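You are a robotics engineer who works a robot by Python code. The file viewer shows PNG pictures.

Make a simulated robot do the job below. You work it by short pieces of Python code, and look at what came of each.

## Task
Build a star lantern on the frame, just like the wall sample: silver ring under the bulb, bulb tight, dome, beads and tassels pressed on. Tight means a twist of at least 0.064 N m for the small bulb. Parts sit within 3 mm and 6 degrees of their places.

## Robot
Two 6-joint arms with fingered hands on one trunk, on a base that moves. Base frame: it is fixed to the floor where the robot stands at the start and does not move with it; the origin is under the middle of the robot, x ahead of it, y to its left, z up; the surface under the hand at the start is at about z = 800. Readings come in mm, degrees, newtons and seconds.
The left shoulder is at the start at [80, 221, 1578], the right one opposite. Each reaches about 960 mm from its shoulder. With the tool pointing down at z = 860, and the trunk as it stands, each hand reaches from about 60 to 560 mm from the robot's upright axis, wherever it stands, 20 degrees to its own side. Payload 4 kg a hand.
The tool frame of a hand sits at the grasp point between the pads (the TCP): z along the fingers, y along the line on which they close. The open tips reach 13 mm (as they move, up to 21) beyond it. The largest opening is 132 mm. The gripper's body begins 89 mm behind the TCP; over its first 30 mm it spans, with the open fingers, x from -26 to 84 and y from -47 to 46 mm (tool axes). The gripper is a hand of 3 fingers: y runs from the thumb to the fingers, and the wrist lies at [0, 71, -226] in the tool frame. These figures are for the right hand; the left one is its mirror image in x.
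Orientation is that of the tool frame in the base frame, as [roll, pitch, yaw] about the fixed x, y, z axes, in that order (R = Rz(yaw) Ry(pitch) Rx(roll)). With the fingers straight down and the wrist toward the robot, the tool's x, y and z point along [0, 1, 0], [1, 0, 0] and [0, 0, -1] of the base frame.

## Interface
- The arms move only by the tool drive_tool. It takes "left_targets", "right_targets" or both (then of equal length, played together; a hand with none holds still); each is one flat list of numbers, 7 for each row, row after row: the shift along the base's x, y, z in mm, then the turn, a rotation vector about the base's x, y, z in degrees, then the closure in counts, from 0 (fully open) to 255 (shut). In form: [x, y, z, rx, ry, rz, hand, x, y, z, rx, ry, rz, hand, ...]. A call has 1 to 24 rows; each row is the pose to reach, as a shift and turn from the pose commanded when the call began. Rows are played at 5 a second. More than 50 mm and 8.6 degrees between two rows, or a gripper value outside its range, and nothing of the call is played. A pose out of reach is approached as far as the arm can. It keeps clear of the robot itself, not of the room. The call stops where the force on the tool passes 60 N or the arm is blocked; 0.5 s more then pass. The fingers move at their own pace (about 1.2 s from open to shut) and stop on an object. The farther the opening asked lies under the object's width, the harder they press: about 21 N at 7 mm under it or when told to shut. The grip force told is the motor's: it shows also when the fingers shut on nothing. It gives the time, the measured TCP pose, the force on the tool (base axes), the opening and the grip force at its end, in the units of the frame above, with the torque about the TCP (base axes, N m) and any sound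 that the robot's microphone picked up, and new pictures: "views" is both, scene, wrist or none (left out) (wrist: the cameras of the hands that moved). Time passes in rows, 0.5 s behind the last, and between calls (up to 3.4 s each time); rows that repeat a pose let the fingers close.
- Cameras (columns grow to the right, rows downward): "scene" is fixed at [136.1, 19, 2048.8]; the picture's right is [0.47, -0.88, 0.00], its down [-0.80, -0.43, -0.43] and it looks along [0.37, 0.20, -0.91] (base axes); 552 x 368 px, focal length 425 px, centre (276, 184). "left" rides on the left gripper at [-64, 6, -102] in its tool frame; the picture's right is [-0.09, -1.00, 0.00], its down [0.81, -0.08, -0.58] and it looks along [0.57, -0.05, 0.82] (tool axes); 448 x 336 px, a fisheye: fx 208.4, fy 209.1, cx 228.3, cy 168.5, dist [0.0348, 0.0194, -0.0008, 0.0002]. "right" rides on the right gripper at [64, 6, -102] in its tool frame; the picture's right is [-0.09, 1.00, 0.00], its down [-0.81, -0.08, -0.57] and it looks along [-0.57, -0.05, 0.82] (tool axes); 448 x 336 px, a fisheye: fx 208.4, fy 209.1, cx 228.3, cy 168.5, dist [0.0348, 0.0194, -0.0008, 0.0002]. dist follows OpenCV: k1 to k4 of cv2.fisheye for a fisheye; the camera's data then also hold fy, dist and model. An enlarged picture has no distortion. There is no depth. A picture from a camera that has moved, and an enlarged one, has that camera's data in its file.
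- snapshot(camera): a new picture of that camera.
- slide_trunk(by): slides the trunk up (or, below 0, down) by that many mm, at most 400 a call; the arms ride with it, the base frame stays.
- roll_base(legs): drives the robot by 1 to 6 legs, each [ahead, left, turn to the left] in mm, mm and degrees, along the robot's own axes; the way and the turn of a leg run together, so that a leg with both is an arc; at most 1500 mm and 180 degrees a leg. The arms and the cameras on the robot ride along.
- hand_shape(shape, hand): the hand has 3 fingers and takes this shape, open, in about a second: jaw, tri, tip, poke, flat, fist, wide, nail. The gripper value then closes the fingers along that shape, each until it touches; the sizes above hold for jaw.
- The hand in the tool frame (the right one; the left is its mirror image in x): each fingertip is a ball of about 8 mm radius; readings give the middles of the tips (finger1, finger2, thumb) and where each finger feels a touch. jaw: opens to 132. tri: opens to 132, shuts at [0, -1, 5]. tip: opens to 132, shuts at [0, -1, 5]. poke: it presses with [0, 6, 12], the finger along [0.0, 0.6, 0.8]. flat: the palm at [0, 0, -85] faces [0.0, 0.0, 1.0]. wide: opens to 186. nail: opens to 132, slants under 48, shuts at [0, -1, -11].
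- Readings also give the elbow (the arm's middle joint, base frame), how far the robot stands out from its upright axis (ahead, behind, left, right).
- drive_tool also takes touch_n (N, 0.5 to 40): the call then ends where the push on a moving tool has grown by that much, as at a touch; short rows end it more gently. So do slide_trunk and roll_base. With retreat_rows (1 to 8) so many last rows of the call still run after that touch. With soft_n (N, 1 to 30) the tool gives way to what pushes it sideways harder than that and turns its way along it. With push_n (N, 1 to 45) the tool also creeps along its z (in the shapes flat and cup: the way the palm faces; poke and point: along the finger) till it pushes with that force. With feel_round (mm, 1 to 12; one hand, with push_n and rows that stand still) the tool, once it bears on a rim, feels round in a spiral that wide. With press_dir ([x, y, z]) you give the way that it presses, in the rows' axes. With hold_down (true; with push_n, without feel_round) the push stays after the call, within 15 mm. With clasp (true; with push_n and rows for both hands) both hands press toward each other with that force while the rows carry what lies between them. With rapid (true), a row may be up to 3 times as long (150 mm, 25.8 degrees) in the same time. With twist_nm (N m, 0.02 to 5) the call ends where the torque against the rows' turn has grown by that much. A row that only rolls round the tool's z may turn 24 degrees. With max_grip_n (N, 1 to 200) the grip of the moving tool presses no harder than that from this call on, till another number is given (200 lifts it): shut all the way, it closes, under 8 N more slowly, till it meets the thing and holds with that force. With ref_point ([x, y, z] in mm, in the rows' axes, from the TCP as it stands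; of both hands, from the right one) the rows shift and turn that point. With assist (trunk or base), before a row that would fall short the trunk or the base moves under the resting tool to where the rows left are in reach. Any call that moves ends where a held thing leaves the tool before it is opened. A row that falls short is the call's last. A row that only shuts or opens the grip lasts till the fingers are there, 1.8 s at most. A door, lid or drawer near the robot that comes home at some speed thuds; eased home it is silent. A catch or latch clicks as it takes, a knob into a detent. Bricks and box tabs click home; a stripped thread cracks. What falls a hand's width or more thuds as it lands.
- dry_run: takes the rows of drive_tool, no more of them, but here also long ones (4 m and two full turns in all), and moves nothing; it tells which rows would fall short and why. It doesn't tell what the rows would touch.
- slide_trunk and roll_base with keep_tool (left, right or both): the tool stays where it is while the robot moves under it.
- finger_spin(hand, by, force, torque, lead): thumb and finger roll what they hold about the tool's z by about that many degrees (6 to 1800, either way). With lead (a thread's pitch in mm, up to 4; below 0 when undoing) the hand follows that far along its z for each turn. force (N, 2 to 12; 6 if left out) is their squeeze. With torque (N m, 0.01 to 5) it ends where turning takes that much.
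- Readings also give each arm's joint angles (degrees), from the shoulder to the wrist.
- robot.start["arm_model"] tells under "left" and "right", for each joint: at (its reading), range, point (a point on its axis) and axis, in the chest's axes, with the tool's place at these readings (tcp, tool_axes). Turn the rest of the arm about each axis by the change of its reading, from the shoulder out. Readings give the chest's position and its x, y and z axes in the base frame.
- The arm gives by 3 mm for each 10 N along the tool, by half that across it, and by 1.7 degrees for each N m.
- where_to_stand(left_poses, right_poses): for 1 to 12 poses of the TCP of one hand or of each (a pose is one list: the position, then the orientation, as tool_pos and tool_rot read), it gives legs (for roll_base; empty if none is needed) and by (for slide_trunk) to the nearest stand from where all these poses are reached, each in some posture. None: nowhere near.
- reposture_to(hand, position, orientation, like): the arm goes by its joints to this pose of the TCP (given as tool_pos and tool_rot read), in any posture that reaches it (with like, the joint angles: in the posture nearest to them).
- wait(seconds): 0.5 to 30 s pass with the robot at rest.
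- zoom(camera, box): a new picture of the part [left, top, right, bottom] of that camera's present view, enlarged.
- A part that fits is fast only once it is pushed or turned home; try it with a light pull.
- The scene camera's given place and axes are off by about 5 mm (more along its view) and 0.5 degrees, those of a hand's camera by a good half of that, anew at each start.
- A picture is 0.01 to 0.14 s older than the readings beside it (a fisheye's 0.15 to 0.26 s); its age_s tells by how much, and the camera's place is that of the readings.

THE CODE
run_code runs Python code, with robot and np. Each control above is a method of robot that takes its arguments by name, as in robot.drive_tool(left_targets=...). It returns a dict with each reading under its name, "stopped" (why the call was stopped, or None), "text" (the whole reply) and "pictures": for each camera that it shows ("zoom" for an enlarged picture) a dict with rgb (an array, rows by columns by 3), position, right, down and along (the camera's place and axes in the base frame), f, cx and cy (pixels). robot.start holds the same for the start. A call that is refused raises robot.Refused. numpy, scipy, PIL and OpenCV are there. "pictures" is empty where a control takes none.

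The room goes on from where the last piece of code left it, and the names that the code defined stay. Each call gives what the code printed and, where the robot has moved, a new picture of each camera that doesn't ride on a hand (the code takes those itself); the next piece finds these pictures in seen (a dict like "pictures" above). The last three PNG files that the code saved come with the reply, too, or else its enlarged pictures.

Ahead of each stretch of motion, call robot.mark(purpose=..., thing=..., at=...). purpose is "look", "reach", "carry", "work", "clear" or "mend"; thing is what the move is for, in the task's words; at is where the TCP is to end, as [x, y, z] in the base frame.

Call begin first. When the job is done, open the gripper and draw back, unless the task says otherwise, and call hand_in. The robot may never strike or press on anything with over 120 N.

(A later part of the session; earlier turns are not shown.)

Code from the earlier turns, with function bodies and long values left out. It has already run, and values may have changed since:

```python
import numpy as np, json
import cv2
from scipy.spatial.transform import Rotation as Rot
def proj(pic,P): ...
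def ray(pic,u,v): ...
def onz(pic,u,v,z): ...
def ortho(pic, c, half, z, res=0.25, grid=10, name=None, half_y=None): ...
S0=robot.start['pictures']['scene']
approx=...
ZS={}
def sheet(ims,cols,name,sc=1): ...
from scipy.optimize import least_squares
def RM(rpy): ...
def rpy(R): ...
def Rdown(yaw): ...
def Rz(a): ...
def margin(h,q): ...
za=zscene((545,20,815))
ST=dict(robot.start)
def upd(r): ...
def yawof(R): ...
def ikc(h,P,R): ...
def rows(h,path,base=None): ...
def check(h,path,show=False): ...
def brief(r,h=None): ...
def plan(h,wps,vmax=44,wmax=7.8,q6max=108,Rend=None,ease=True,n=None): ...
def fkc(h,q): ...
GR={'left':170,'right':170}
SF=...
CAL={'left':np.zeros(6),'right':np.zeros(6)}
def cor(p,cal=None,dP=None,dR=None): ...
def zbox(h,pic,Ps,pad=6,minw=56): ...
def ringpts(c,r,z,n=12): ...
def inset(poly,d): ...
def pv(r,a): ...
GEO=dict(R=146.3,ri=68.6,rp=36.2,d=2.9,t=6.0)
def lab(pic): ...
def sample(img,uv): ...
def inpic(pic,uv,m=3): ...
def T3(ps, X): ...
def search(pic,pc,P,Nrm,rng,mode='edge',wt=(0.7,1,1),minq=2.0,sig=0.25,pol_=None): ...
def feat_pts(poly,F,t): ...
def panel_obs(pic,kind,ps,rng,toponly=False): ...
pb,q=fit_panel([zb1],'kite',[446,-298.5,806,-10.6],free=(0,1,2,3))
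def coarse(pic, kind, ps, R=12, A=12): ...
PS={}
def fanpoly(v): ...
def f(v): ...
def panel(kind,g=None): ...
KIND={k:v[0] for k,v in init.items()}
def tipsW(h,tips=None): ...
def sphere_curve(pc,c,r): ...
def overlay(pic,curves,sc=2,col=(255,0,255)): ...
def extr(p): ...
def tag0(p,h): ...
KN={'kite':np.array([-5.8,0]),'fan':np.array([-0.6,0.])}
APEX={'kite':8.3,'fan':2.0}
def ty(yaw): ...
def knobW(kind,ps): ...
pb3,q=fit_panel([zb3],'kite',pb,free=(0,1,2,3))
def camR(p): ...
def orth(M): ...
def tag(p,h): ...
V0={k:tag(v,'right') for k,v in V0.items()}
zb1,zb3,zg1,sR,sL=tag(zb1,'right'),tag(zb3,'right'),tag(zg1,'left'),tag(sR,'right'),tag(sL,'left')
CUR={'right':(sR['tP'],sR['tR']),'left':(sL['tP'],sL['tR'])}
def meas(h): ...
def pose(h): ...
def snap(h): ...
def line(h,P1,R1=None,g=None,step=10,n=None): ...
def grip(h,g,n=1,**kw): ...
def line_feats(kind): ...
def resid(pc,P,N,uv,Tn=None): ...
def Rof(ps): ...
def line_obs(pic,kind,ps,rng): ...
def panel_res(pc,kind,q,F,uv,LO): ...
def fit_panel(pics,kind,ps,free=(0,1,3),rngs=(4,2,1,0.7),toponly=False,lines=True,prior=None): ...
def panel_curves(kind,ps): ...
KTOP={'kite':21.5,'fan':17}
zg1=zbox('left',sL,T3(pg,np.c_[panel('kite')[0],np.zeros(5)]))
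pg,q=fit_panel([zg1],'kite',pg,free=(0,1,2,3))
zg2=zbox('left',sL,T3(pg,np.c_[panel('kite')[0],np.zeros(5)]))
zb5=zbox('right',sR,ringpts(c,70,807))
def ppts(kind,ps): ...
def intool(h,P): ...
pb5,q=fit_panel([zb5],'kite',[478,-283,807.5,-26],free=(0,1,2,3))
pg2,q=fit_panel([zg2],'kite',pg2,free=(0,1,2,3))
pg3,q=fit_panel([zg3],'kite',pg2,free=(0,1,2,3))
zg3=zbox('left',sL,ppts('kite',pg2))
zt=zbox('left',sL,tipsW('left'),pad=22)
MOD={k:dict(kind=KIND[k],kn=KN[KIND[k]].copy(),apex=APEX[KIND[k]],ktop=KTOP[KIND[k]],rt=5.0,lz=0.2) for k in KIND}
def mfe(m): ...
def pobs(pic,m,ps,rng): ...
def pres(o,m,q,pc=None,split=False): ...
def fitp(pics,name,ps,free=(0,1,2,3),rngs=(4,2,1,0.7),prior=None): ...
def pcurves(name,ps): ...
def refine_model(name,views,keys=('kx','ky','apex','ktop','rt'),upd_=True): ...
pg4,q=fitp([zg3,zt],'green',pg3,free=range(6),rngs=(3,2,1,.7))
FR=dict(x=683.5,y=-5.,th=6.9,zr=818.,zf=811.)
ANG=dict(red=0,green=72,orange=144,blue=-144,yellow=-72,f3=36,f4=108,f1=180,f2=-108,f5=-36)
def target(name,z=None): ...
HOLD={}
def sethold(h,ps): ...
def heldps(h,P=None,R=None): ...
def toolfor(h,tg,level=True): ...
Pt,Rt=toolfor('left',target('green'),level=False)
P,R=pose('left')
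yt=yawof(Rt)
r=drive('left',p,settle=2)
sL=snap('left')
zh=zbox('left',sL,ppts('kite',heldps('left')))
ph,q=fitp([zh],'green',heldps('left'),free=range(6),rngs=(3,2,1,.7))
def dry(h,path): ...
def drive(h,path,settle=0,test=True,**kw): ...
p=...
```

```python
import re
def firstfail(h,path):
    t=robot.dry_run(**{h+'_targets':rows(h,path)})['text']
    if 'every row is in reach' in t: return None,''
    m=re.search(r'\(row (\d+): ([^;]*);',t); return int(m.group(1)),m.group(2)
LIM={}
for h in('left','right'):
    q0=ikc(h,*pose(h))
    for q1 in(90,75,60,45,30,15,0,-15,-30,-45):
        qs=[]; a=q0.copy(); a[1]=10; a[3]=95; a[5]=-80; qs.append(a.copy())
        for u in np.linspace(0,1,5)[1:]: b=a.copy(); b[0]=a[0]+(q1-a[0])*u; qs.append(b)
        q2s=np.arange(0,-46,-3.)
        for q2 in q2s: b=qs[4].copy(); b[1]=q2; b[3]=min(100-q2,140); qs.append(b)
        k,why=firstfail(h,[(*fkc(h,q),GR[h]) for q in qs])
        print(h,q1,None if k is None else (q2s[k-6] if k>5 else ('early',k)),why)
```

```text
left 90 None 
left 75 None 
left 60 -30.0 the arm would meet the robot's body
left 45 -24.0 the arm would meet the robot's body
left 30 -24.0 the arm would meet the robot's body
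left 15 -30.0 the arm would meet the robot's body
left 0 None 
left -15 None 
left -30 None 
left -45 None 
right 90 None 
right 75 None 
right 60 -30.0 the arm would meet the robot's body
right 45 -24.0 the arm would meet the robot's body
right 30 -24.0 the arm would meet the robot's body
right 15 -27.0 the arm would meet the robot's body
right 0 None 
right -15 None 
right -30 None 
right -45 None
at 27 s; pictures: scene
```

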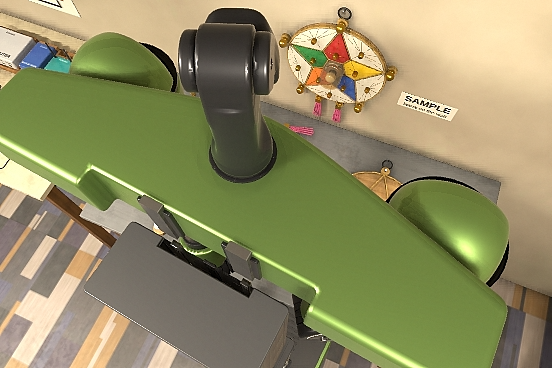

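```python
_m0=margin
def q2lim(q1): return np.interp(q1,[0,10,20,30,45,55,62,72],[-46,-27,-22,-20.5,-20.5,-22.5,-27,-46])
def margin(h,q): return min(_m0(h,q),(q[1]-q2lim(q[0]))*1.5)
p=plan('left',[(500,650,928,12,255),(610,570,928,-8,255),(685,370,928,-38,255),(Pt[0],Pt[1],905,yt,255)],vmax=44); print(check('left',p),dry('left',p))
r=drive('left',p,settle=2); brief(r,'left')
sL=snap('left'); print(CUR['left'][0],rpy(CUR['left'][1]))
zh=zbox('left',sL,ppts('kite',heldps('left')))
ph,q=fitp([zh],'green',heldps('left'),free=range(6),rngs=(3,2,1,.7)); print(heldps('left'),ph,q)
sheet([overlay(sL,[],2)],1,'a.png')
```

```text
n=18 margin=1.9 maxdq=7.7 maxtilt=0 (True, 'every row is in reach')
left pos [698.8, 58.2, 905.3] rot [179.9, 0.0, -78.9] F [-0.4, 0.5, 0.3] T [-0.02, -0.05, 0.02] w 2.8 gf 4.4
  | left_mean force: [-0.04, -0.06, -0.18]
  | left_touch: [[-7.1, 5.9, 4.2], [6.2, 5.1, 4.5], [0.0, -4.6, 3.6]]
  | right_mean force: [-0.35, 0.12, 0.11]
  | left joints allow a turn about the tool's z of: [40.0, -60.0]
[698.67  57.57 906.23] [179.86  -0.22 -78.87]
[697.11  61.2  884.49  79.06  -0.77  -0.8 ] [697.18  62.01 885.98  76.35   0.07  -0.23] 51/52 16/16 19/27
at 32 s; pictures: scene, a.png
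```

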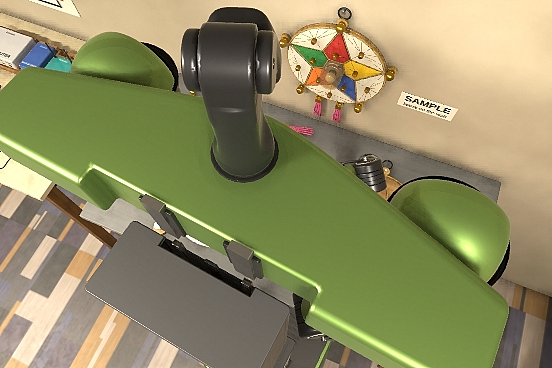

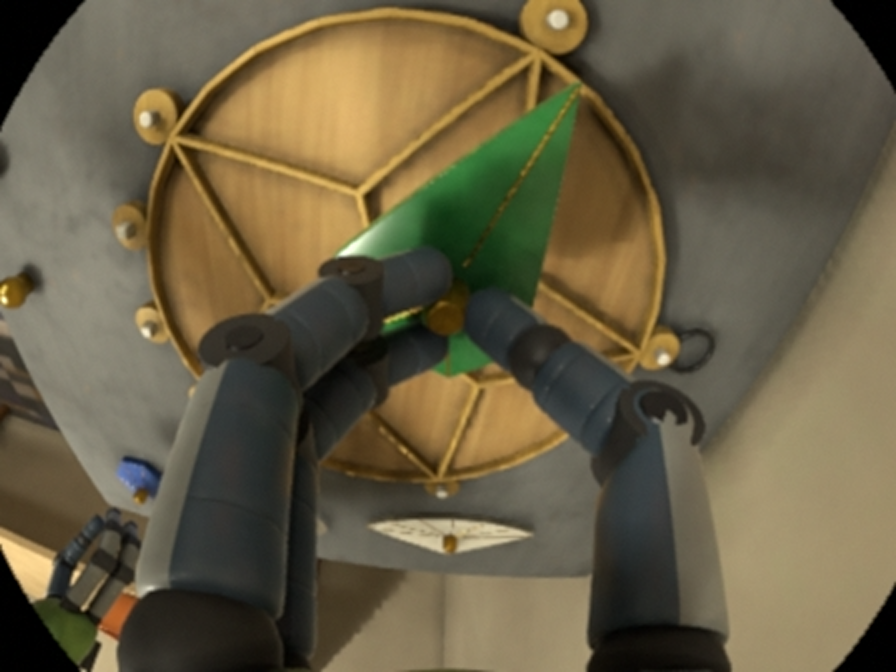

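```python
def fpt(r,a,z,FRr=None):
    F=FRr or FR; return np.r_[np.array([F['x'],F['y']])+pv(r,F['th']+a),z]
def tiles(h,s,pts,w=90):
    out=[]; used=[]
    for P in pts:
        uv=proj(cor(s),P)
        if not(8<uv[0]<440 and 5<uv[1]<330): continue
        if any(np.abs(uv-u).max()<w*0.3 for u in used): continue
        used.append(uv); out.append(zbox(h,s,[P],minw=w))
    return out
VL1=tiles('left',sL,[fpt(140,72,818),fpt(69,108,818),fpt(140,144,818),fpt(140,0,818),fpt(140,108,818),fpt(140,36,818),fpt(130,180,818),fpt(120,-72,818)])
print(len(VL1))
sheet([z['rgb'] for z in VL1],4,'a.png',0.9)
sheet([ortho(cor(VL1[0]),fpt(135,72,818),35,818,res=0.1),ortho(cor(VL1[2]),fpt(140,144,818),35,818,res=0.1)],2,'b.png')
```

```text
8
at 32 s; pictures: a.png, b.png
```

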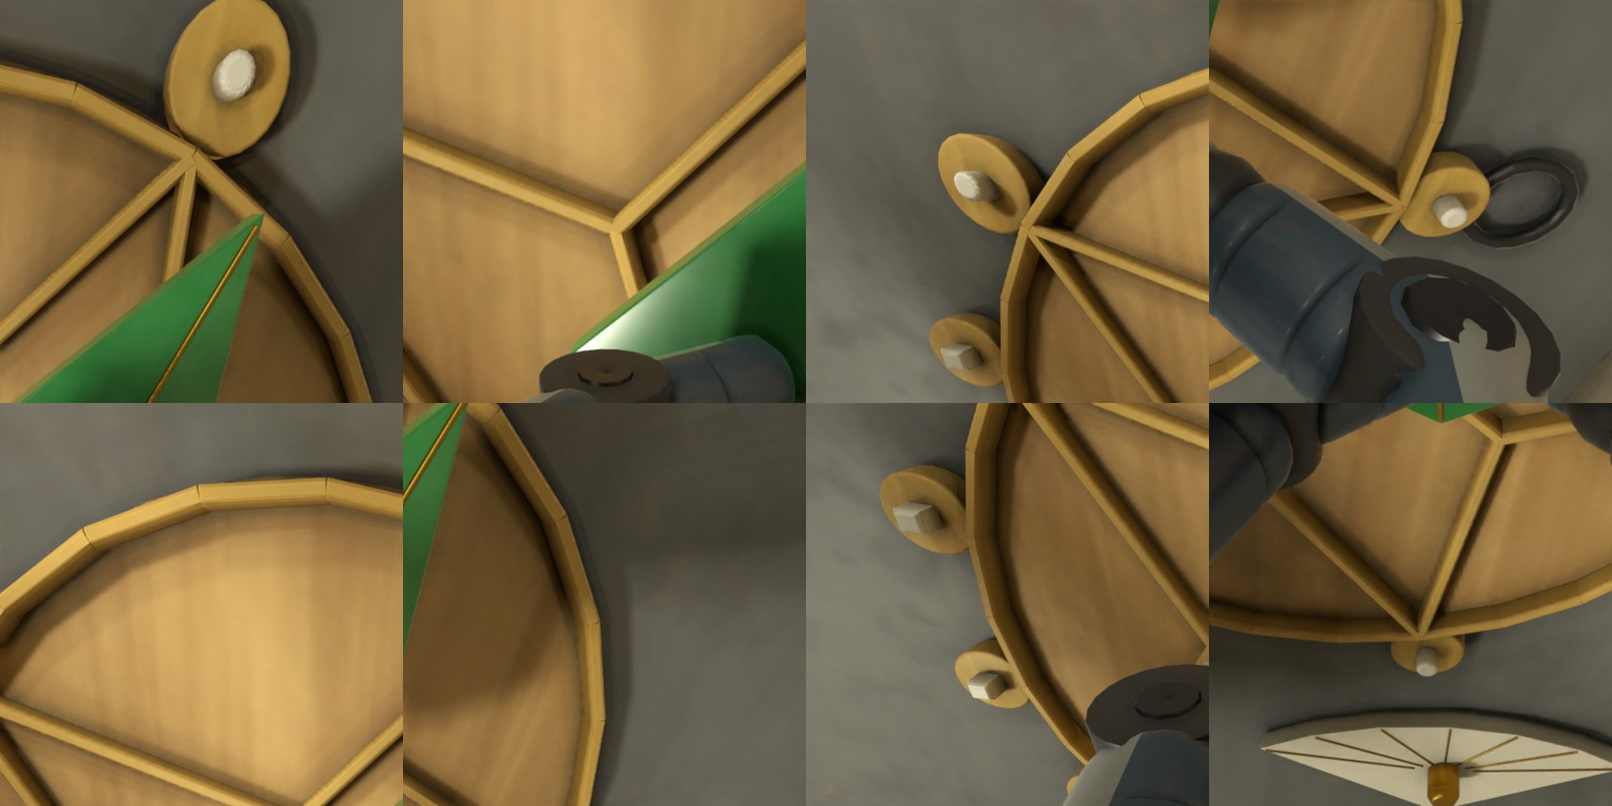

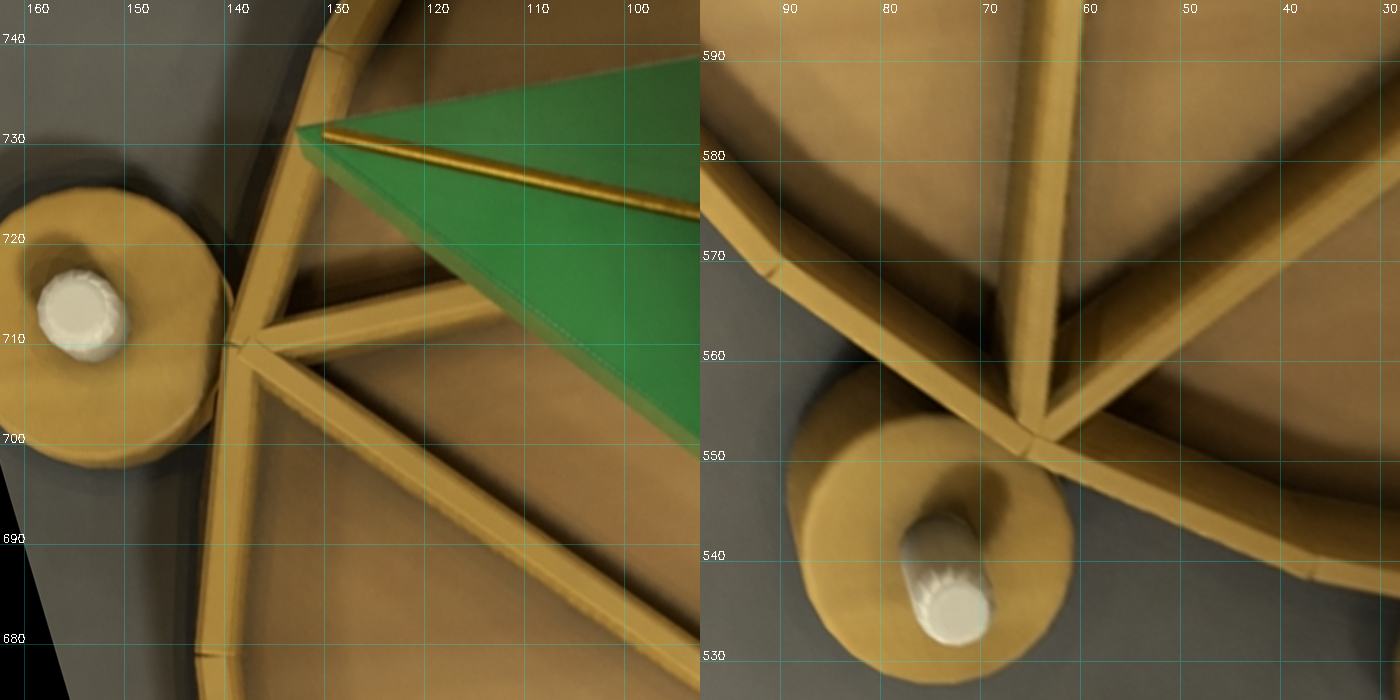

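```python
FG=dict(R=146.3,ri=68.6,rp=36.2,w=1.9,wt=0.4,hc=2.5,RL=163.5,rl=13.5,zl=-4.,ta=11.5)
def ribs(g):
    S=[]
    for k in range(5):
        a=72*k
        S+=[(pv(g['R'],a),pv(g['ri'],a+36)),(pv(g['R'],a),pv(g['ri'],a-36)),(pv(g['ri'],a+36),pv(g['rp'],a+36))]
    for a in range(0,360,12): S.append((pv(g['R'],a),pv(g['R'],a+12)))
    return np.array(S)
def lugangs(g): return [0,72,144,-144,-72,180-g['ta'],180+g['ta']]
def frame_feats(fp,cam,g):
    camo=Rof(fp).T@(np.asarray(cam)-np.array(fp[:3])); F=[]
    for i,(a,b) in enumerate(ribs(g)):
        L=np.linalg.norm(b-a); nr=np.array([(b-a)[1],-(b-a)[0]])/L
        m0=(12 if i%3<2 else 6) if i<15 else 3; m1=6 if i<15 else 3
        for u in np.linspace(m0/L,1-m1/L,max(int(L/4),3)):
            p=a+(b-a)*u; ta=nr@(p-camo[:2])/camo[2]
            for sg in(1,-1):
                if sg*ta<-0.02: continue
                if i>=15 and sg<0 and (i-15)%6 in(0,5): continue
                F.append((0,i,u,sg,int(g['wt']+0>g['w']-g['hc']*sg*ta)))
    for j,a in enumerate(lugangs(g)):
        c=pv(g['RL'],a)
        for t in range(-120,121,12):
            n=pv(1,a+t); p=c+g['rl']*n
            if n@(p-camo[:2])>0: F.append((1,j,t,0,0))
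    return np.array(F,float)
def frame_pts(F,g):
    X=np.zeros((len(F),3)); N=np.zeros((len(F),3)); r=F[:,0]==0; S=ribs(g)[F[r,1].astype(int)]
    d=S[:,1]-S[:,0]; nr=np.c_[d[:,1],-d[:,0]]/np.linalg.norm(d,axis=1)[:,None]*F[r,3:4]; top=F[r,4]>0
    X[r,:2]=S[:,0]+d*F[r,2:3]+nr*np.where(top,g['wt'],g['w'])[:,None]; X[r,2]=np.where(top,0,-g['hc']); N[r,:2]=nr
    a=np.array(lugangs(g))[F[~r,1].astype(int)]; n=pv(1,a+F[~r,2]).T
    X[~r,:2]=pv(g['RL'],a).T+g['rl']*n; X[~r,2]=g['zl']; N[~r,:2]=n
    return X,N
def hidden(pc,P,occ):
    o=np.asarray(pc['position']); out=np.zeros(len(P),bool)
    for name,ps in occ:
        poly=T3(ps,np.c_[inset(panel(KIND[name])[0],-1.5),np.zeros(len(panel(KIND[name])[0]))])
        hull=np.r_[poly,poly-[0,0,7]]; uv=proj(pc,hull).astype(np.float32); H=cv2.convexHull(uv)
        out|=np.array([cv2.pointPolygonTest(H,(float(u),float(v)),False)>=0 for u,v in proj(pc,P)])
    return out
def fobs(pic,fp,rng,g=None,occ=(),pc=None):
    g=g or FG; pc=pc or cor(pic); F=frame_feats(fp,pc['position'],g); X,N=frame_pts(F,g); R=Rof(fp); P=T3(fp,X)
    k=inpic(pic,proj(pc,P))&((P-pc['position'])@np.asarray(pc['along'])>10); F,P,N=F[k],P[k],N[k]@R.T
    if len(F)==0: return dict(pic=pic,F=F,uv=np.zeros((0,2)))
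    off,ok,uv,prof,s=search(pic,pc,P,N,rng,wt=(1,1,1),pol_=(-0.3,0.3,-1),minq=4,sig=0.2)
    ci=sample(lab(pic),proj(pc,P+(off-0.9)[:,None]*N)); co=sample(lab(pic),proj(pc,P+(off+1.5)[:,None]*N))
    hue=np.degrees(np.arctan2(ci[:,2],ci[:,1])); ok&=(hue>68)&(hue<100)&(np.hypot(ci[:,1],ci[:,2])>20)&(co[:,2]>-1.5)
    if occ: ok&=~hidden(pc,P,occ)
    return dict(pic=pic,F=F[ok],uv=uv[ok])
def fres(o,fp,g=None,pc=None):
    if len(o['F'])==0: return np.zeros(0)
    X,N=frame_pts(o['F'],g or FG); R=Rof(fp); return resid(pc or cor(o['pic']),T3(fp,X),N@R.T,o['uv'],np.cross(N,[0,0,1.])@R.T)
def fitf(pics,fp,free=(0,1,2,3),rngs=(4,2.5,1.5,0.8),occ=(),gkeys=(),prior=None):
    fp=np.array(fp,float); free=list(free); g=dict(FG)
    if max(free)>3 and len(fp)==4: fp=np.r_[fp,0,0]
    pcs=[cor(p) for p in pics]
    for rng in rngs:
        ob=[fobs(p,fp,rng,g,occ) for p in pics]; v0=np.r_[fp[free],[g[k] for k in gkeys]]
        def un(v):
            q=fp.copy(); q[free]=v[:len(free)]; return q,{**g,**dict(zip(gkeys,v[len(free):]))}
        def f(v):
            q,gg=un(v); return np.concatenate([fres(o,q,gg,pc) for o,pc in zip(ob,pcs)]+[(v-v0)*0.05]+([prior(q)] if prior else []))
        s=least_squares(f,v0,loss='cauchy',f_scale=max(0.2,rng/6)); fp,g=un(s.x)
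    r=np.concatenate([fres(o,fp,g) for o in ob]); info='%d/%d'%((np.abs(r)<0.3).sum(),len(r))
    return (fp,info,g) if gkeys else (fp,info)
def fcurves(fp,g=None):
    g=g or FG; C=[T3(fp,np.c_[s,[0,0]]) for s in ribs(g)]
    for a in lugangs(g): k=ringpts(pv(g['RL'],a),g['rl'],g['zl'],24); C.append(T3(fp,np.r_[k,k[:1]]))
    return C
SFl=list(SF.values())[:5]+[za,zb2_] if False else [SF[k] for k in('c','far','near','l','r')]
fs,q,g=fitf(SFl,[694.9,-16,818,6.5],free=(0,1,3),gkeys=('R','ri','rp','RL','rl','zl','ta'),rngs=(2,1.5,1)); print(fs,q,{k:round(float(v),2) for k,v in g.items()})
f0,q,g=fitf(list(V0.values()),[686,-6,818,6.9],free=range(6),gkeys=('ri','rp','RL','rl','zl','ta','w','hc')); print(f0,q,{k:round(float(v),2) for k,v in g.items()})
f1,q,g=fitf(VL1,[683,-5,820,7.0],free=range(6),gkeys=('ri','rp','RL','rl','zl','ta','w','hc'),occ=[('green',ph)]); print(f1,q,{k:round(float(v),2) for k,v in g.items()})
sheet([overlay(z,fcurves(f1,g),1) for z in VL1],4,'a.png',0.9)
```

```text
[695.56 -16.25 818.     6.76] 776/1196 {'R': 147.29, 'ri': 68.53, 'rp': 36.47, 'w': 1.9, 'wt': 0.4, 'hc': 2.5, 'RL': 163.44, 'rl': 13.45, 'zl': -4.89, 'ta': 11.94}
[682.25  -4.37 817.54   6.87  -0.09  -0.27] 629/636 {'R': 146.3, 'ri': 68.15, 'rp': 36.19, 'w': 1.93, 'wt': 0.4, 'hc': 2.2, 'RL': 162.28, 'rl': 13.83, 'zl': -6.4, 'ta': 11.99}
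[681.07  -5.45 821.13   6.75   0.24   0.15] 498/511 {'R': 146.3, 'ri': 68.29, 'rp': 36.21, 'w': 1.99, 'wt': 0.4, 'hc': 2.25, 'RL': 162.12, 'rl': 13.66, 'zl': -5.92, 'ta': 12.02}
at 32 s; pictures: a.png
```

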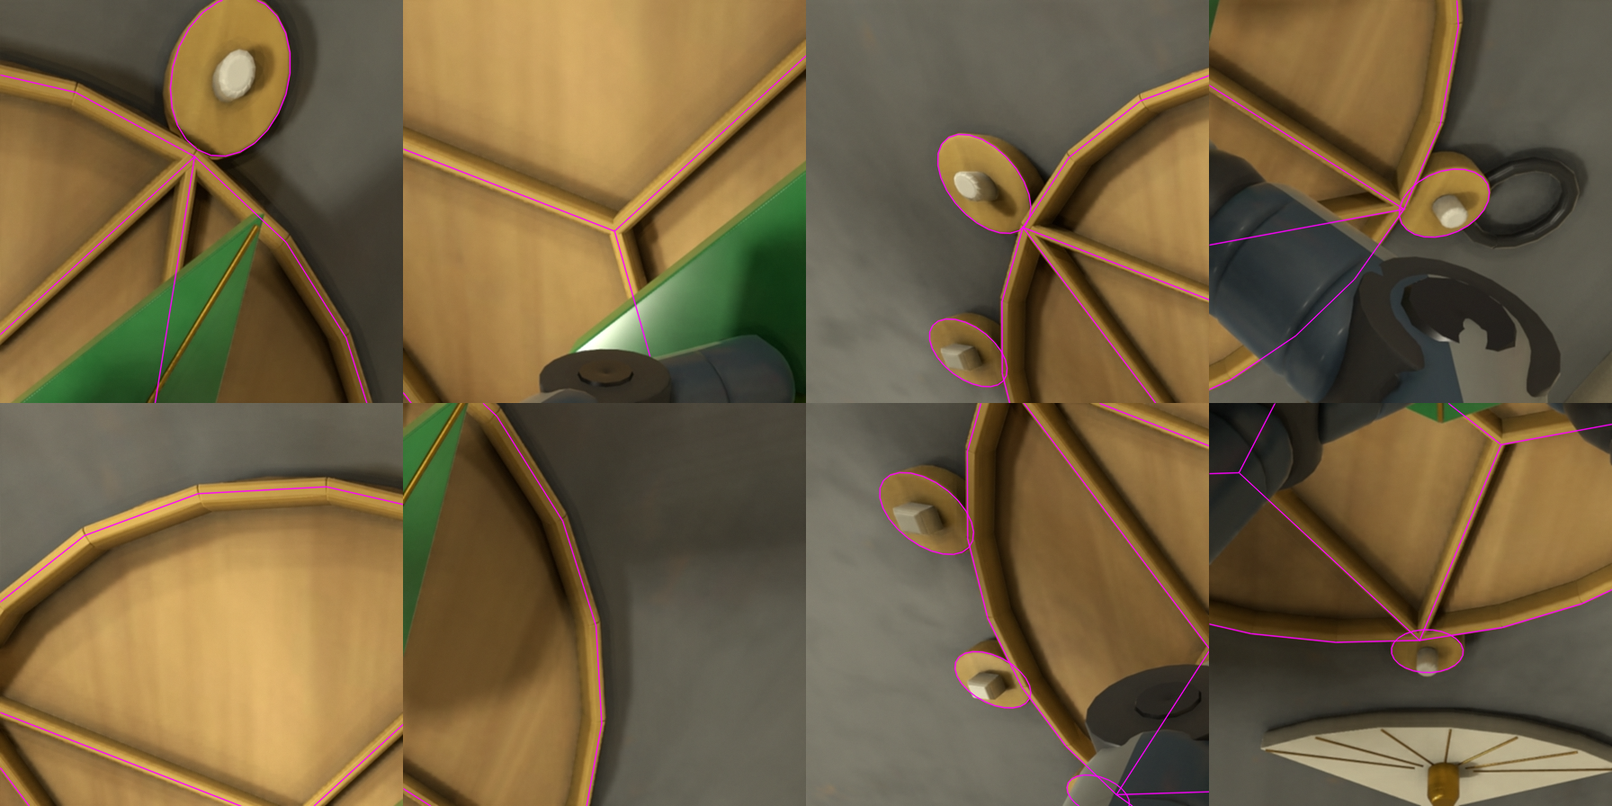

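```python
FG.update(R=147.,ri=68.6,rp=36.4,w=2.0,hc=2.25,RL=163.,rl=13.8,zl=-6.,ta=12.)
RO={'kite':72.3,'fan':113.55}
FP={'left':fitf(VL1,f1[:4],occ=[('green',ph)],rngs=(2,1,.8))[0]}; print(FP)
def target(name,fp,dz):
    a=fp[3]+ANG[name]; p=np.array(fp[:2])+pv(RO[KIND[name]],a); return np.array([p[0],p[1],fp[2]+dz,a])
def toolfor(h,tg,maxlean=4):
    o,M=HOLD[h]; R=Rz(tg[3])@M.T
    E=Rot.from_matrix(R@Rdown(yawof(R)).T).as_rotvec(); a=np.degrees(np.linalg.norm(E))
    k=0 if a<1.2 else min(1,maxlean/a)
    R=Rot.from_rotvec(E*k).as_matrix()@Rdown(yawof(R))
    return np.array(tg[:3])-R@o,R
sethold('left',ph)
Pt,Rt=toolfor('left',target('green',FP['left'],11)); print(Pt,rpy(Rt))
r=drive('left',line('left',Pt,Rt,step=12),settle=3); brief(r,'left')
def fpf(fp,r,a,dz=0): return T3(fp,[[*pv(r,a),dz]])[0]
def measure_at(h,name,fp,placed=()):
    s=snap(h); e=heldps(h); zh=zbox(h,s,ppts(KIND[name],e)); zk=zbox(h,s,[T3(e,[[*MOD[name]['kn'],15]])[0]],minw=75)
    ph,q=fitp([zh,zk],name,e,free=range(6),rngs=(4,3,2,1,.7))
    a=ANG[name]; pts=[fpf(fp,147,a+d) for d in(0,36,-36,18,-18,54,-54,72,-72)]+[fpf(fp,69,a+d) for d in(36,-36,0,72,-72,108,-108)]+[fpf(fp,140,a+d) for d in(108,-108,144,-144,180)]
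    V=tiles(h,s,pts,100)[:12]
    f,q2=fitf(V,fp[:4],occ=[(name,ph)]+[(n,target(n,fp,-2)) for n in placed],rngs=(4,2.5,1.5,.8))
    tg=target(name,f,0); d=ph[:4]-tg; d[3]=(d[3]+180)%360-180
    print('held',ph,q,'expected',e); print('frame',f,q2); print('held-target',d)
    return s,zh,ph,f,V
sL,zh,ph,f2_,VL2=measure_at('left','green',FP['left'])
sheet([overlay(zh,pcurves('green',ph)+fcurves(f2_),1.8)],1,'a.png')
```

```text
{'left': array([680.93,  -5.95, 820.35,   6.83])}
[696.6   60.53 851.59] [180.    0.  -76.4]
left pos [697.3, 63.1, 849.9] rot [-179.9, 0.3, -76.8] F [-0.3, 0.0, -0.4] T [0.01, 0.01, 0.02] w 2.8 gf 3.8
  | left_mean force: [0.07, 0.19, -0.77]
  | left_touch: [[-7.1, 5.5, 4.8], [5.5, 4.2, 4.6], [0.3, -5.1, 3.7]]
  | right_mean force: [-0.04, 0.19, -0.16]
  | left joints allow a turn about the tool's z of: [50.0, -80.0]
held [694.9   67.91 831.44  78.11   0.3    0.11] 57/63 25/25 30/55 expected [694.92  67.82 831.27  78.39   0.59  -0.18]
frame [680.98  -6.01 820.04   6.76] 318/341
held-target [-0.17  3.01 11.39 -0.66]
at 33 s; pictures: scene, a.png
```

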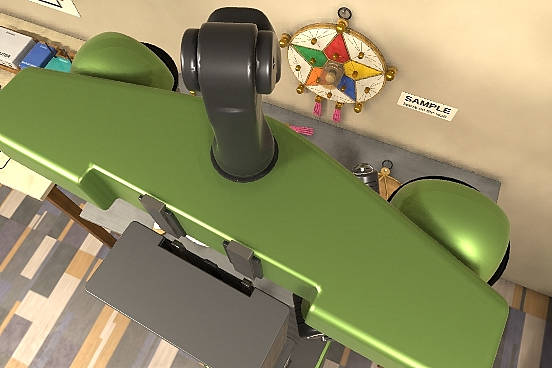

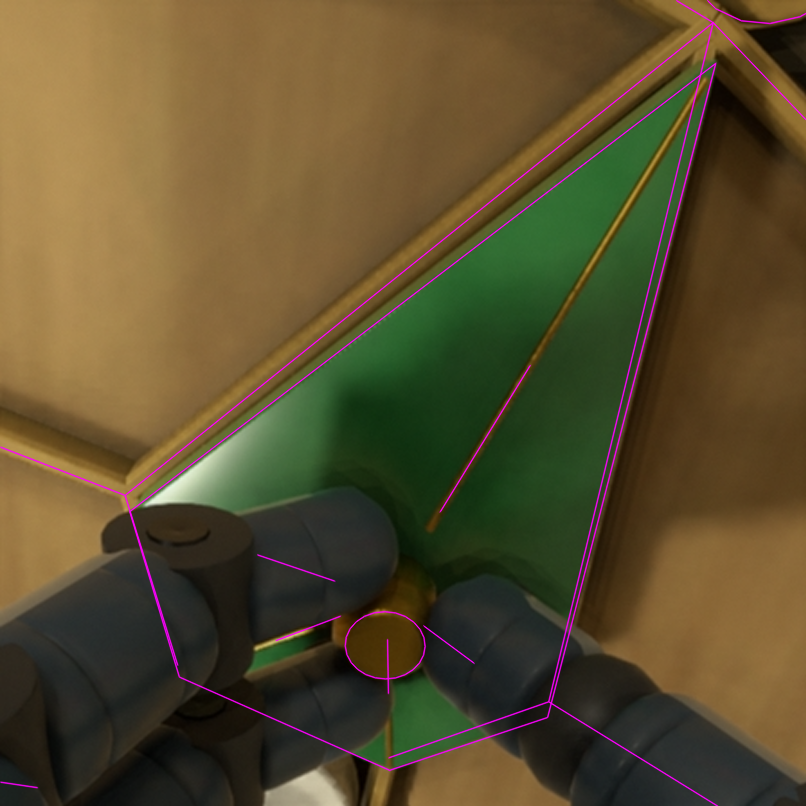

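```python
FP['left']=f2_; sethold('left',ph)
Pt,Rt=toolfor('left',target('green',FP['left'],9)); print(pose('left')[0],'->',Pt,rpy(Rt))
r=drive('left',line('left',Pt,Rt,n=2),settle=3); brief(r,'left')
snap('left'); print(CUR['left'][0],rpy(CUR['left'][1]),heldps('left')[:4]-target('green',FP['left'],0))
```

```text
[696.58  63.27 851.47] -> [696.76  60.37 849.11] [-180.      0.    -76.18]
left pos [698.3, 61.5, 846.7] rot [-180.0, -0.1, -76.2] F [0.1, 0.0, -0.3] T [0.03, -0.01, 0.0] w 2.8 gf 3.9
  | left_mean force: [0.09, 0.28, -0.03]
  | left_touch: [[-7.2, 6.2, 4.5], [6.1, 4.9, 5.3], [-0.7, -5.0, 4.2]]
  | right_mean force: [-0.24, -0.03, -0.1]
  | left joints allow a turn about the tool's z of: [50.0, -90.0]
[697.65  60.73 848.29] [-179.88   -0.16  -76.12] [0.94 0.32 8.17 0.06]
at 34 s; pictures: scene
```

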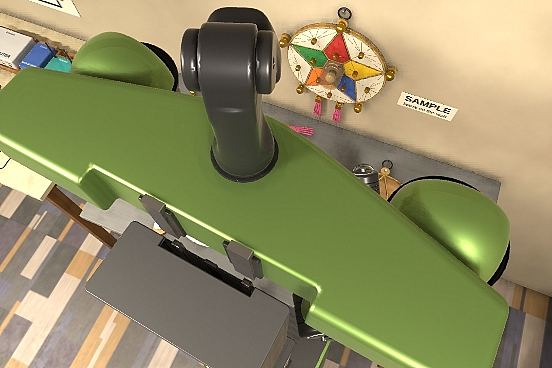

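```python
Pt,Rt=toolfor('left',target('green',FP['left'],-5))
r=drive('left',line('left',Pt,Rt,step=2.5),settle=2,touch_n=2.5); brief(r,'left')
r=upd(robot.wait(seconds=0.5)); brief(r,'left')
sL,zh,ph,f3_,VL3=measure_at('left','green',FP['left'])
sheet([overlay(zh,pcurves('green',ph),1.8)],1,'a.png')
```

```text
left pos [696.5, 60.6, 837.8] rot [-180.0, -0.1, -76.1] F [0.7, -0.3, 1.6] T [0.0, 0.04, 0.04] w 3.9 gf 5.5
STOPPED: stopped in row 6 (left hand): the force on the tool changed by as much as was asked; the commanded pose now lies on the row's line, as far along as the tool got
  | left_touch: [[-7.3, 6.2, 5.0], [5.7, 6.0, 4.6], [0.0, -4.2, 4.0]]
  | left joints allow a turn about the tool's z of: [50.0, -100.0]
  | stopped in row 6 (left hand): the force on the tool changed by as much as was asked; the commanded pose now lies on the row's line, as far along as the tool got
left pos [696.7, 60.6, 838.0] rot [-180.0, -0.1, -76.1] F [-0.5, -0.4, 0.3] T [0.0, 0.02, 0.0] w 3.0 gf 3.9
  | left_mean force: [-0.32, 0.07, 0.35]
  | left_touch: [[-7.5, 5.4, 4.9], [6.3, 4.7, 5.8], [0.1, -5.7, 3.4]]
  | right_mean force: [0.13, 0.14, -0.18]
held [695.9   65.72 820.34  78.32  -0.39   0.12] 50/63 23/23 32/54 expected [696.26  65.58 819.21  78.86  -0.12  -0.09]
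frame [682.3   -5.73 819.36   6.85] 320/358
held-target [-0.38  0.52  0.98 -0.53]
at 37 s; pictures: scene, a.png
```

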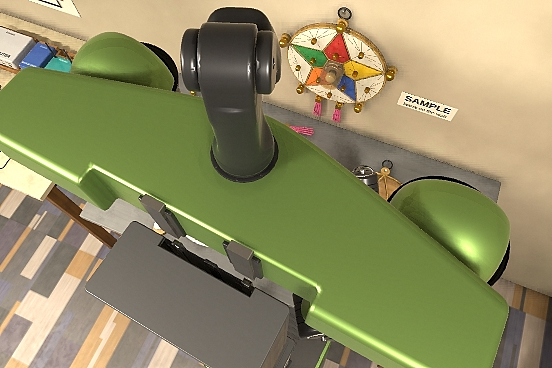

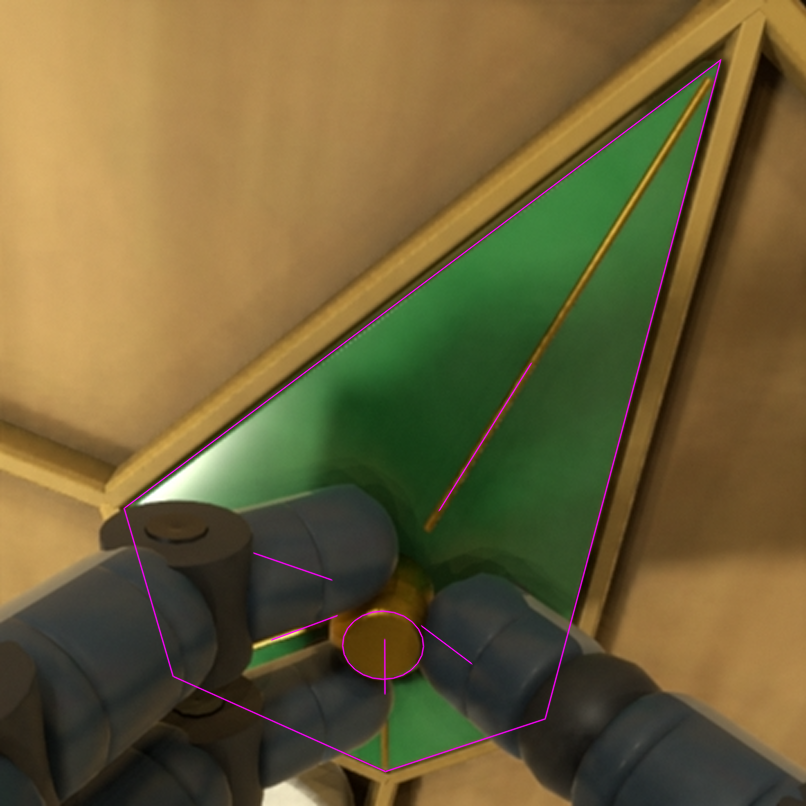

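```python
def s2h(p):
    x,y=p[:2]; return np.array([x-11.3-0.011*(x-435),y+12.3-0.0014*(y-180)-0.008*(x-435)])
EST={k:np.r_[s2h(v),808.6,v[3]+0.1] for k,v in PS.items()}; EST['blue']=np.array([473.1,-283.2,808.6,-26.4])
FP['left']=np.array([681.3,-5.9,819.9,6.8]); FP['right']=FP['left'].copy()
def mgc(h,P,yaw,dzs=(0,35)):
    m=99; q0=None
    for dz in dzs:
        q=ikc(h,np.array(P)+[0,0,dz],Rdown(yaw))
        if q is None: return -99,None
        if q0 is None: q0=q
        m=min(m,margin(h,q),q[3]-15,-q[5]-20)
    return m,q0
def options(h,P,Q=None,dl=0,top=6,step=5):
    out=[]
    for y in np.arange(-180,180,step):
        m1,q1=mgc(h,P,y)
        if m1<0: continue
        if Q is not None:
            m2,q2=mgc(h,Q,y+dl)
            if m2<0: continue
            out.append((round(min(m1,m2)),int(y),round(q1[6]),round(q2[6])))
        else: out.append((round(m1),int(y),round(q1[6])))
    out.sort(reverse=True); res=[]
    for o in out:
        if all(abs(o[1]-r[1])>12 for r in res): res.append(o)
    return res[:top]
def kW(name,ps): return T3(ps,[[*MOD[name]['kn'],0]])[0]
for n in ['yellow','red','orange','blue','f1','f2','f3','f4','f5']:
    for h in (['right'] if n in('blue','f5') else ['left','right'] if n in('orange','f1') else ['left']):
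        tg=target(n,FP['left'],1); dl=(tg[3]-EST[n][3]+180)%360-180
        print(n,h,kW(n,EST[n])[:2].round(),round(dl),options(h,kW(n,EST[n])+[0,0,21],kW(n,tg)+[0,0,21],dl))
for n,z in [('bulb',860),('dome',860),('b1',825),('b2',825),('b3',825),('b4',825),('b5',825),('ring',815)]:
    for h in('left','right'): print(n,h,s2h(approx[n]).round(),options(h,np.r_[s2h(approx[n]),z],top=5))
```

```text
yellow left [458. 557.] -73 [(27, -95, 89, 137), (20, -110, 78, 118), (11, -55, 129, -160), (11, -80, 101, 159), (11, -125, 68, 103), (3, -140, 58, 88)]
red left [640. 510.] 138 [(22, 15, -86, 89), (18, 0, -98, 76), (14, -155, 77, -52), (13, 30, -75, 103), (13, -15, -111, 62), (8, -30, -127, 48)]
orange left [661. 284.] 134 [(19, 170, 82, -84), (15, -180, 89, -76), (12, -10, -74, 77), (10, 155, 71, -96), (7, -25, -85, 65), (7, -165, 101, -64)]
orange right [661. 284.] 134 [(22, -130, -79, 90), (14, -115, -91, 79), (14, -145, -67, 102), (13, 65, 65, -78), (7, -160, -54, 116), (6, 80, 52, -88)]
blue right [ 468. -281.] -111 [(14, -60, 73, -81), (7, -75, 84, -71), (5, -45, 63, -93), (4, 105, -64, 85), (0, 120, -74, 74)]
f1 left [389. 397.] -14 [(2, -150, 32, 159), (0, -165, 27, 138)]
f1 right [389. 397.] -14 [(19, 15, 149, 83), (18, -25, -148, 117), (16, -40, -129, 137), (13, -75, -94, -153), (13, -90, -82, -128), (13, -105, -70, -111)]
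f2 left [599. 702.] 77 [(17, 55, -78, 79), (11, -140, 69, -75), (9, 70, -66, 93), (3, -155, 57, -90), (2, 85, -54, 109)]
f3 left [716. 708.] -133 [(30, -20, -138, 139), (27, 35, -83, -139), (26, -75, 137, 84), (19, 50, -71, -121), (18, -90, 119, 71), (12, 65, -58, -106)]
f4 left [809. 491.] -73 [(42, -20, -108, -123), (38, -115, 123, 110), (33, -5, -94, -108), (29, -130, 108, 97), (28, -35, -123, -141), (28, -100, 142, 125)]
f5 right [ 782. -238.] -130 [(26, -30, 86, -95), (19, -45, 98, -83), (17, -15, 74, -108), (11, -60, 112, -71), (10, 145, -67, 70), (10, 0, 61, -123)]
bulb left [342. 557.] [(19, 75, -84), (16, 60, -95), (13, 45, -108), (12, 90, -74), (9, 30, -126)]
bulb right [342. 557.] [(21, 40, 118), (19, 25, 139), (14, -15, -152), (12, -30, -129), (11, -45, -110)]
dome left [508. 456.] [(3, 25, -74), (2, 10, -84), (1, 40, -64)]
dome right [508. 456.] [(40, 40, 107), (39, 25, 123), (33, 55, 93), (30, -45, -139), (28, 10, 141)]
b1 left [414. 277.] [(12, 125, 56), (12, -55, -56), (8, 140, 64), (8, -70, -64), (6, 110, 48)]
b1 right [414. 277.] [(38, 45, 106), (36, 30, 121), (30, 15, 139), (29, 60, 94), (22, -30, -147)]
b2 left [389.  33.] [(35, 130, 104), (33, 145, 119), (30, 160, 137), (28, 115, 92), (19, 100, 80)]
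b2 right [389.  33.] [(12, 70, 56), (8, 55, 64), (7, -120, -51), (5, 85, 48), (4, 40, 73)]
b3 left [401. -57.] [(33, 125, 101), (32, 140, 115), (30, 155, 132), (28, 110, 89), (19, 95, 77)]
b3 right [401. -57.] [(3, -170, -34), (1, 175, -29), (0, -155, -39)]
b4 left [758. 394.] [(44, -40, -116), (37, -145, 104), (36, -25, -102), (35, -55, -133), (34, -125, 124)]
b4 right [758. 394.] [(17, -15, 130), (16, -65, -134), (11, -30, 157), (8, -80, -110), (7, -50, -162)]
b5 left [819. 743.] [(25, -15, -119), (24, -85, 123), (19, -30, -141), (18, -70, 146), (18, -100, 104)]
b5 right [819. 743.] []
ring left [ 646. -269.] []
ring right [ 646. -269.] [(24, 160, -88), (23, -45, 86), (20, 175, -100), (19, -60, 98), (19, -180, -104)]
at 37 s; pictures: none, as the robot has not moved
```

```python
cam0=dict(S0); cam0.update(f=1204.1,cx=80.7,cy=520.9)
uvs=np.array([(389,208),(307,290),(163,243),(122,122)]); an=[-72,-144,144,72]
def spt(v,r,a,hh=0):
    n=np.array([np.cos(np.radians(v[3])),np.sin(np.radians(v[3])),0]); l=np.array([-n[1],n[0],0]); p=pv(r,a)
    return np.array(v[:3])+p[0]*np.array([0,0,1.])+p[1]*l-hh*n
s=least_squares(lambda v:np.concatenate([proj(cam0,spt(v,147,a))-u for a,u in zip(an,uvs)]+[[(v[3]-5.7)*2]]),[920,250,1100,5.7]); sv=s.x; print(sv,s.fun)
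for nm,r_,a,hh in [('bead o',163,144,25),('bead b',163,-144,25),('bead g',163,72,25),('tas',163,168,15),('tas',163,192,15),('dome',0,0,65)]:
    P=spt(sv,r_,a,hh); print(nm,s2h(P).round(),round(P[2]),proj(cam0,P).round())
for u,v in [(174,71),(500,181)]: print('table back',s2h(onz(S0,u,v,801)))
for u,v in [(197,328),(248,345)]:
    o,d=ray(cam0,u,v); n=np.array([np.cos(.1),np.sin(.1),0]); P=o+d*((sv[:3]-5*n-o)@n)/(d@n); print('strand end',s2h(P),P[2])
```

```text
[ 947.99  261.97 1071.14    5.57] [-0.26 -0.58  0.75  0.85 -1.12 -0.91  0.58  0.64 -0.26]
bead o [897. 363.] 939 [145. 263.]
bead b [916. 173.] 939 [307. 318.]
bead g [892. 422.] 1122 [ 99. 132.]
tas [913. 302.] 912 [198. 289.]
tas [920. 235.] 912 [254. 307.]
dome [867. 264.] 1071 [226. 242.]
table back [864.06 857.15]
table back [ 989.99 -330.3 ]
strand end [923.16 299.5 ] 821.0222681048447
strand end [929.64 234.3 ] 821.9581255912776
at 37 s; pictures: none, as the robot has not moved
```

```python
PLACED=['green']
def release(h,g=205,thing=''):
    P,R=pose(h); robot.mark(purpose='clear',thing=thing,at=(P+[0,0,50]).tolist())
    return grip(h,g,1)
def graspT(name,ps,yaw):
    T=kW(name,ps)-2.6*ty(yaw); T[2]=ps[2]+GZ[KIND[name]]; return T
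GZ={'kite':22.3,'fan':18.3}
def look_panel(h,name,ps=None,rngs=(4,2.5,1.5,.7),co=False):
    ps=EST[name] if ps is None else ps
    s=snap(h); z=zbox(h,s,ppts(KIND[name],ps),pad=10); zk=zbox(h,s,[T3(ps,[[*MOD[name]['kn'],12]])[0]],minw=75)
    if co: ps=coarse(z,KIND[name],ps,R=8,A=3)
    p,q=fitp([z,zk],name,ps[:4],rngs=rngs); return z,zk,p,q
r=release('left',thing='green panel'); brief(r,'left')
P,R=pose('left'); T=graspT('f4',EST['f4'],-20)
robot.mark(purpose='reach',thing='white fan panel',at=T.tolist())
p=plan('left',[(P[0],P[1]+2,P[2]+35,yawof(R),205),(P[0]+20,P[1]+90,910,-65,200),(T[0]-15,T[1]-70,895,-27,195),(T[0],T[1],860,-20,195)]); print(check('left',p))
r=drive('left',p,settle=2); brief(r,'left')
z,zk,p,q=look_panel('left','f4'); print(EST['f4'],p,q)
print(refine_model('f4',[(z,p),(zk,p),(ZS['f4'],PS['f4'])]))
z,zk,p,q=look_panel('left','f4',p); print(p,q); EST['f4']=p
sheet([overlay(z,pcurves('f4',p),1.5),overlay(zk,pcurves('f4',p),1.5)],2,'a.png')
```

```text
left pos [696.6, 60.7, 837.9] rot [-180.0, -0.1, -76.1] F [0.5, 0.3, -0.4] T [0.01, -0.01, -0.02] w 25.2 gf 0.0
  | left_mean force: [0.0, -0.15, -0.22]
  | right_mean force: [0.12, -0.23, -0.09]
  | left joints allow a turn about the tool's z of: [50.0, -100.0]
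n=13 margin=33.6 maxdq=7.5 maxtilt=0
left pos [805.1, 491.7, 859.8] rot [-179.9, 0.1, -19.8] F [0.2, 0.0, -0.5] T [0.01, 0.0, 0.01] w 29.6 gf 0.0
  | left_mean force: [0.35, 0.27, -0.2]
  | right_mean force: [-0.1, 0.04, -0.19]
  | left joints allow a turn about the tool's z of: [50.0, -80.0]
[808.02 491.17 808.6  188.05] [809.13 490.37 812.43 187.79] 81/92 91/91 21/49
({'kind': 'fan', 'kn': array([-0.84,  0.05]), 'apex': np.float64(2.1331333536815924), 'ktop': np.float64(16.52347992729216), 'rt': np.float64(4.8000162519043785), 'lz': 0.2}, [array([809.11, 490.4 , 812.44, 187.8 ]), array([809.24, 490.26, 811.83, 187.77]), array([822.83, 481.96, 808.34, 187.91])], 0.046757222699348205)
[809.11 490.39 812.32 187.77] 95/95 89/89 42/50
at 42 s; pictures: scene, a.png
```

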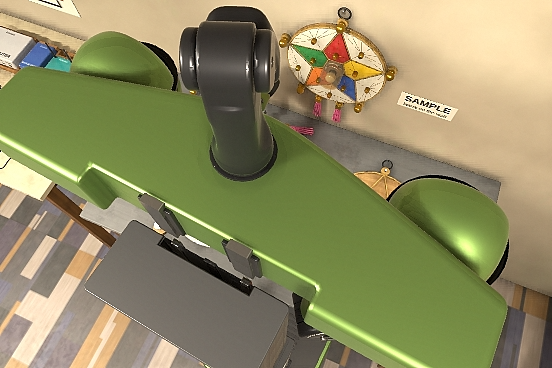

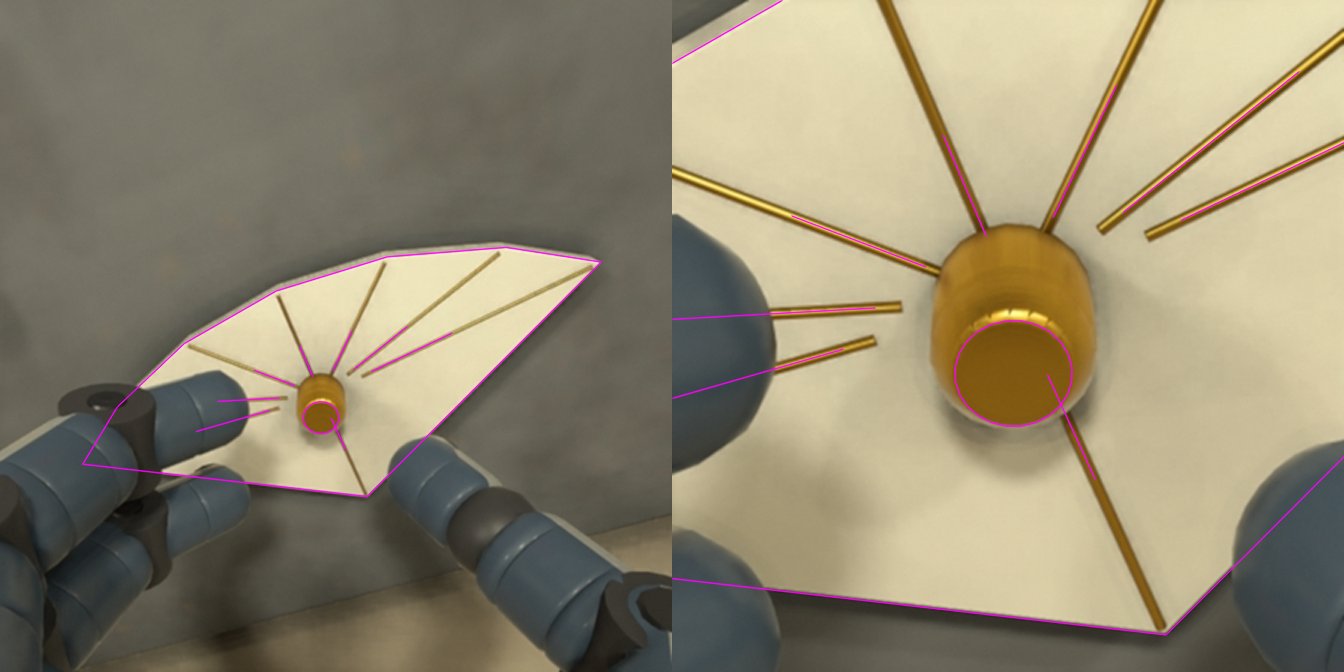

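```python
for k in('f1','f2','f3','f5'): MOD[k].update(kn=MOD['f4']['kn'].copy(),apex=2.1,ktop=16.7,rt=4.9)
for k in('red','yellow','orange'): MOD[k].update(kn=np.array([-5.5,0]),apex=8.5,ktop=21.1,rt=5.2)
CAL['left']=np.array([0.7,-0.2,3.0,0,0,0])
def descend(h,name,yaw):
    T=graspT(name,EST[name],yaw)
    r=drive(h,line(h,T,Rdown(yaw),g=205,step=7),settle=2,touch_n=3); brief(r,h)
    z,zk,p,q=look_panel(h,name,rngs=(3,2,1,.7)); EST[name]=p
    kt=intool(h,T3(p,[[*MOD[name]['kn'],MOD[name]['ktop']]])[0]); print(p,q,'knob top in tool',kt)
    return z,zk,kt,r
z,zk,p,q=look_panel('left','f4'); EST['f4']=p
z,zk,kt,r=descend('left','f4',-20)
zt=zbox('left',snap('left'),tipsW('left'),pad=22)
sheet([overlay(zt,pcurves('f4',EST['f4'])+[sphere_curve(cor(zt),c,7.5) for c in tipsW('left')],1.5)],1,'a.png')
```

```text
left pos [812.9, 495.3, 828.0] rot [180.0, 0.1, -19.8] F [-1.6, 0.0, -0.4] T [0.0, 0.01, 0.0] w 25.8 gf 0.0
  | left_mean force: [0.18, -0.23, -0.04]
  | right_mean force: [-0.25, 0.21, -0.32]
  | left joints allow a turn about the tool's z of: [50.0, -300.0]
[807.14 492.48 811.91 187.72] 82/82 66/66 41/50 knob top in tool [-1.33  2.68  0.29]
at 44 s; pictures: scene, a.png
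```

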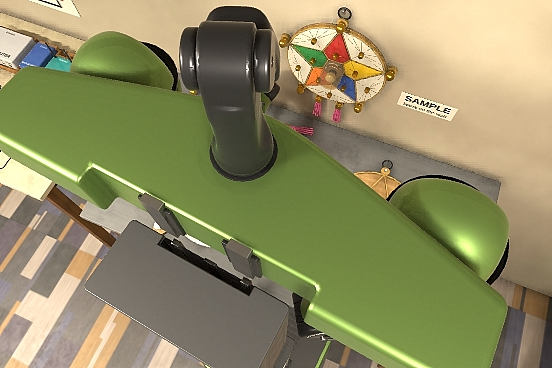

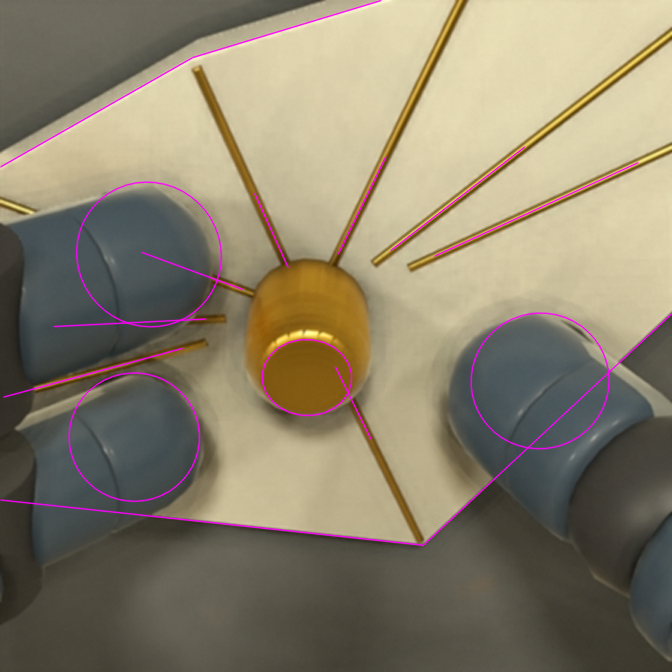

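```python
def close_on(h,name,kt,want=(0.1,2.8),gn=6):
    P,R=pose(h); d=np.array([kt[0]-want[0],kt[1]-want[1],0]); d[np.abs(d)<0.5]=0
    P1=P+R@d; path=([(P1,R,GR[h])] if d.any() else [])+[(P1,R,255)]*3
    r=drive(h,path,max_grip_n=gn); brief(r,h); print(r[h+'_fingertips'])
    s=snap(h); e=np.r_[EST[name][:4],0,0]
    z=zbox(h,s,ppts(KIND[name],e),pad=10); zk=zbox(h,s,[T3(e,[[*MOD[name]['kn'],12]])[0]],minw=75)
    p,q=fitp([z,zk],name,e,free=range(6),rngs=(4,3,2,1,.7)); sethold(h,p)
    print('held',p,q,'knob top in tool',intool(h,T3(p,[[*MOD[name]['kn'],MOD[name]['ktop']]])[0]))
    return z,zk,p,r
z,zk,p,r=close_on('left','f4',kt)
sheet([overlay(z,pcurves('f4',p),1.3),overlay(zk,pcurves('f4',p),1.3)],2,'a.png')
```

```text
left pos [810.9, 494.8, 827.9] rot [180.0, 0.1, -19.8] F [-0.5, -0.8, 0.0] T [0.0, 0.01, -0.06] w 4.0 gf 5.7
  | left_mean force: [0.16, 0.16, 0.33]
  | left_touch: [[-5.7, 6.2, 4.7], [7.3, 4.9, 5.1], [-0.4, -5.2, 4.2]]
  | right_mean force: [-0.1, -0.14, 0.17]
  | left joints allow a turn about the tool's z of: [50.0, -300.0]
[[-12.4, 7.7, 4.6], [11.9, 9.2, 4.9], [0.6, -10.8, 4.7]]
held [809.   492.83 812.48 188.49   0.3    0.15] 73/73 49/49 37/46 knob top in tool [ 0.55  2.82 -0.75]
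at 45 s; pictures: scene, a.png
```

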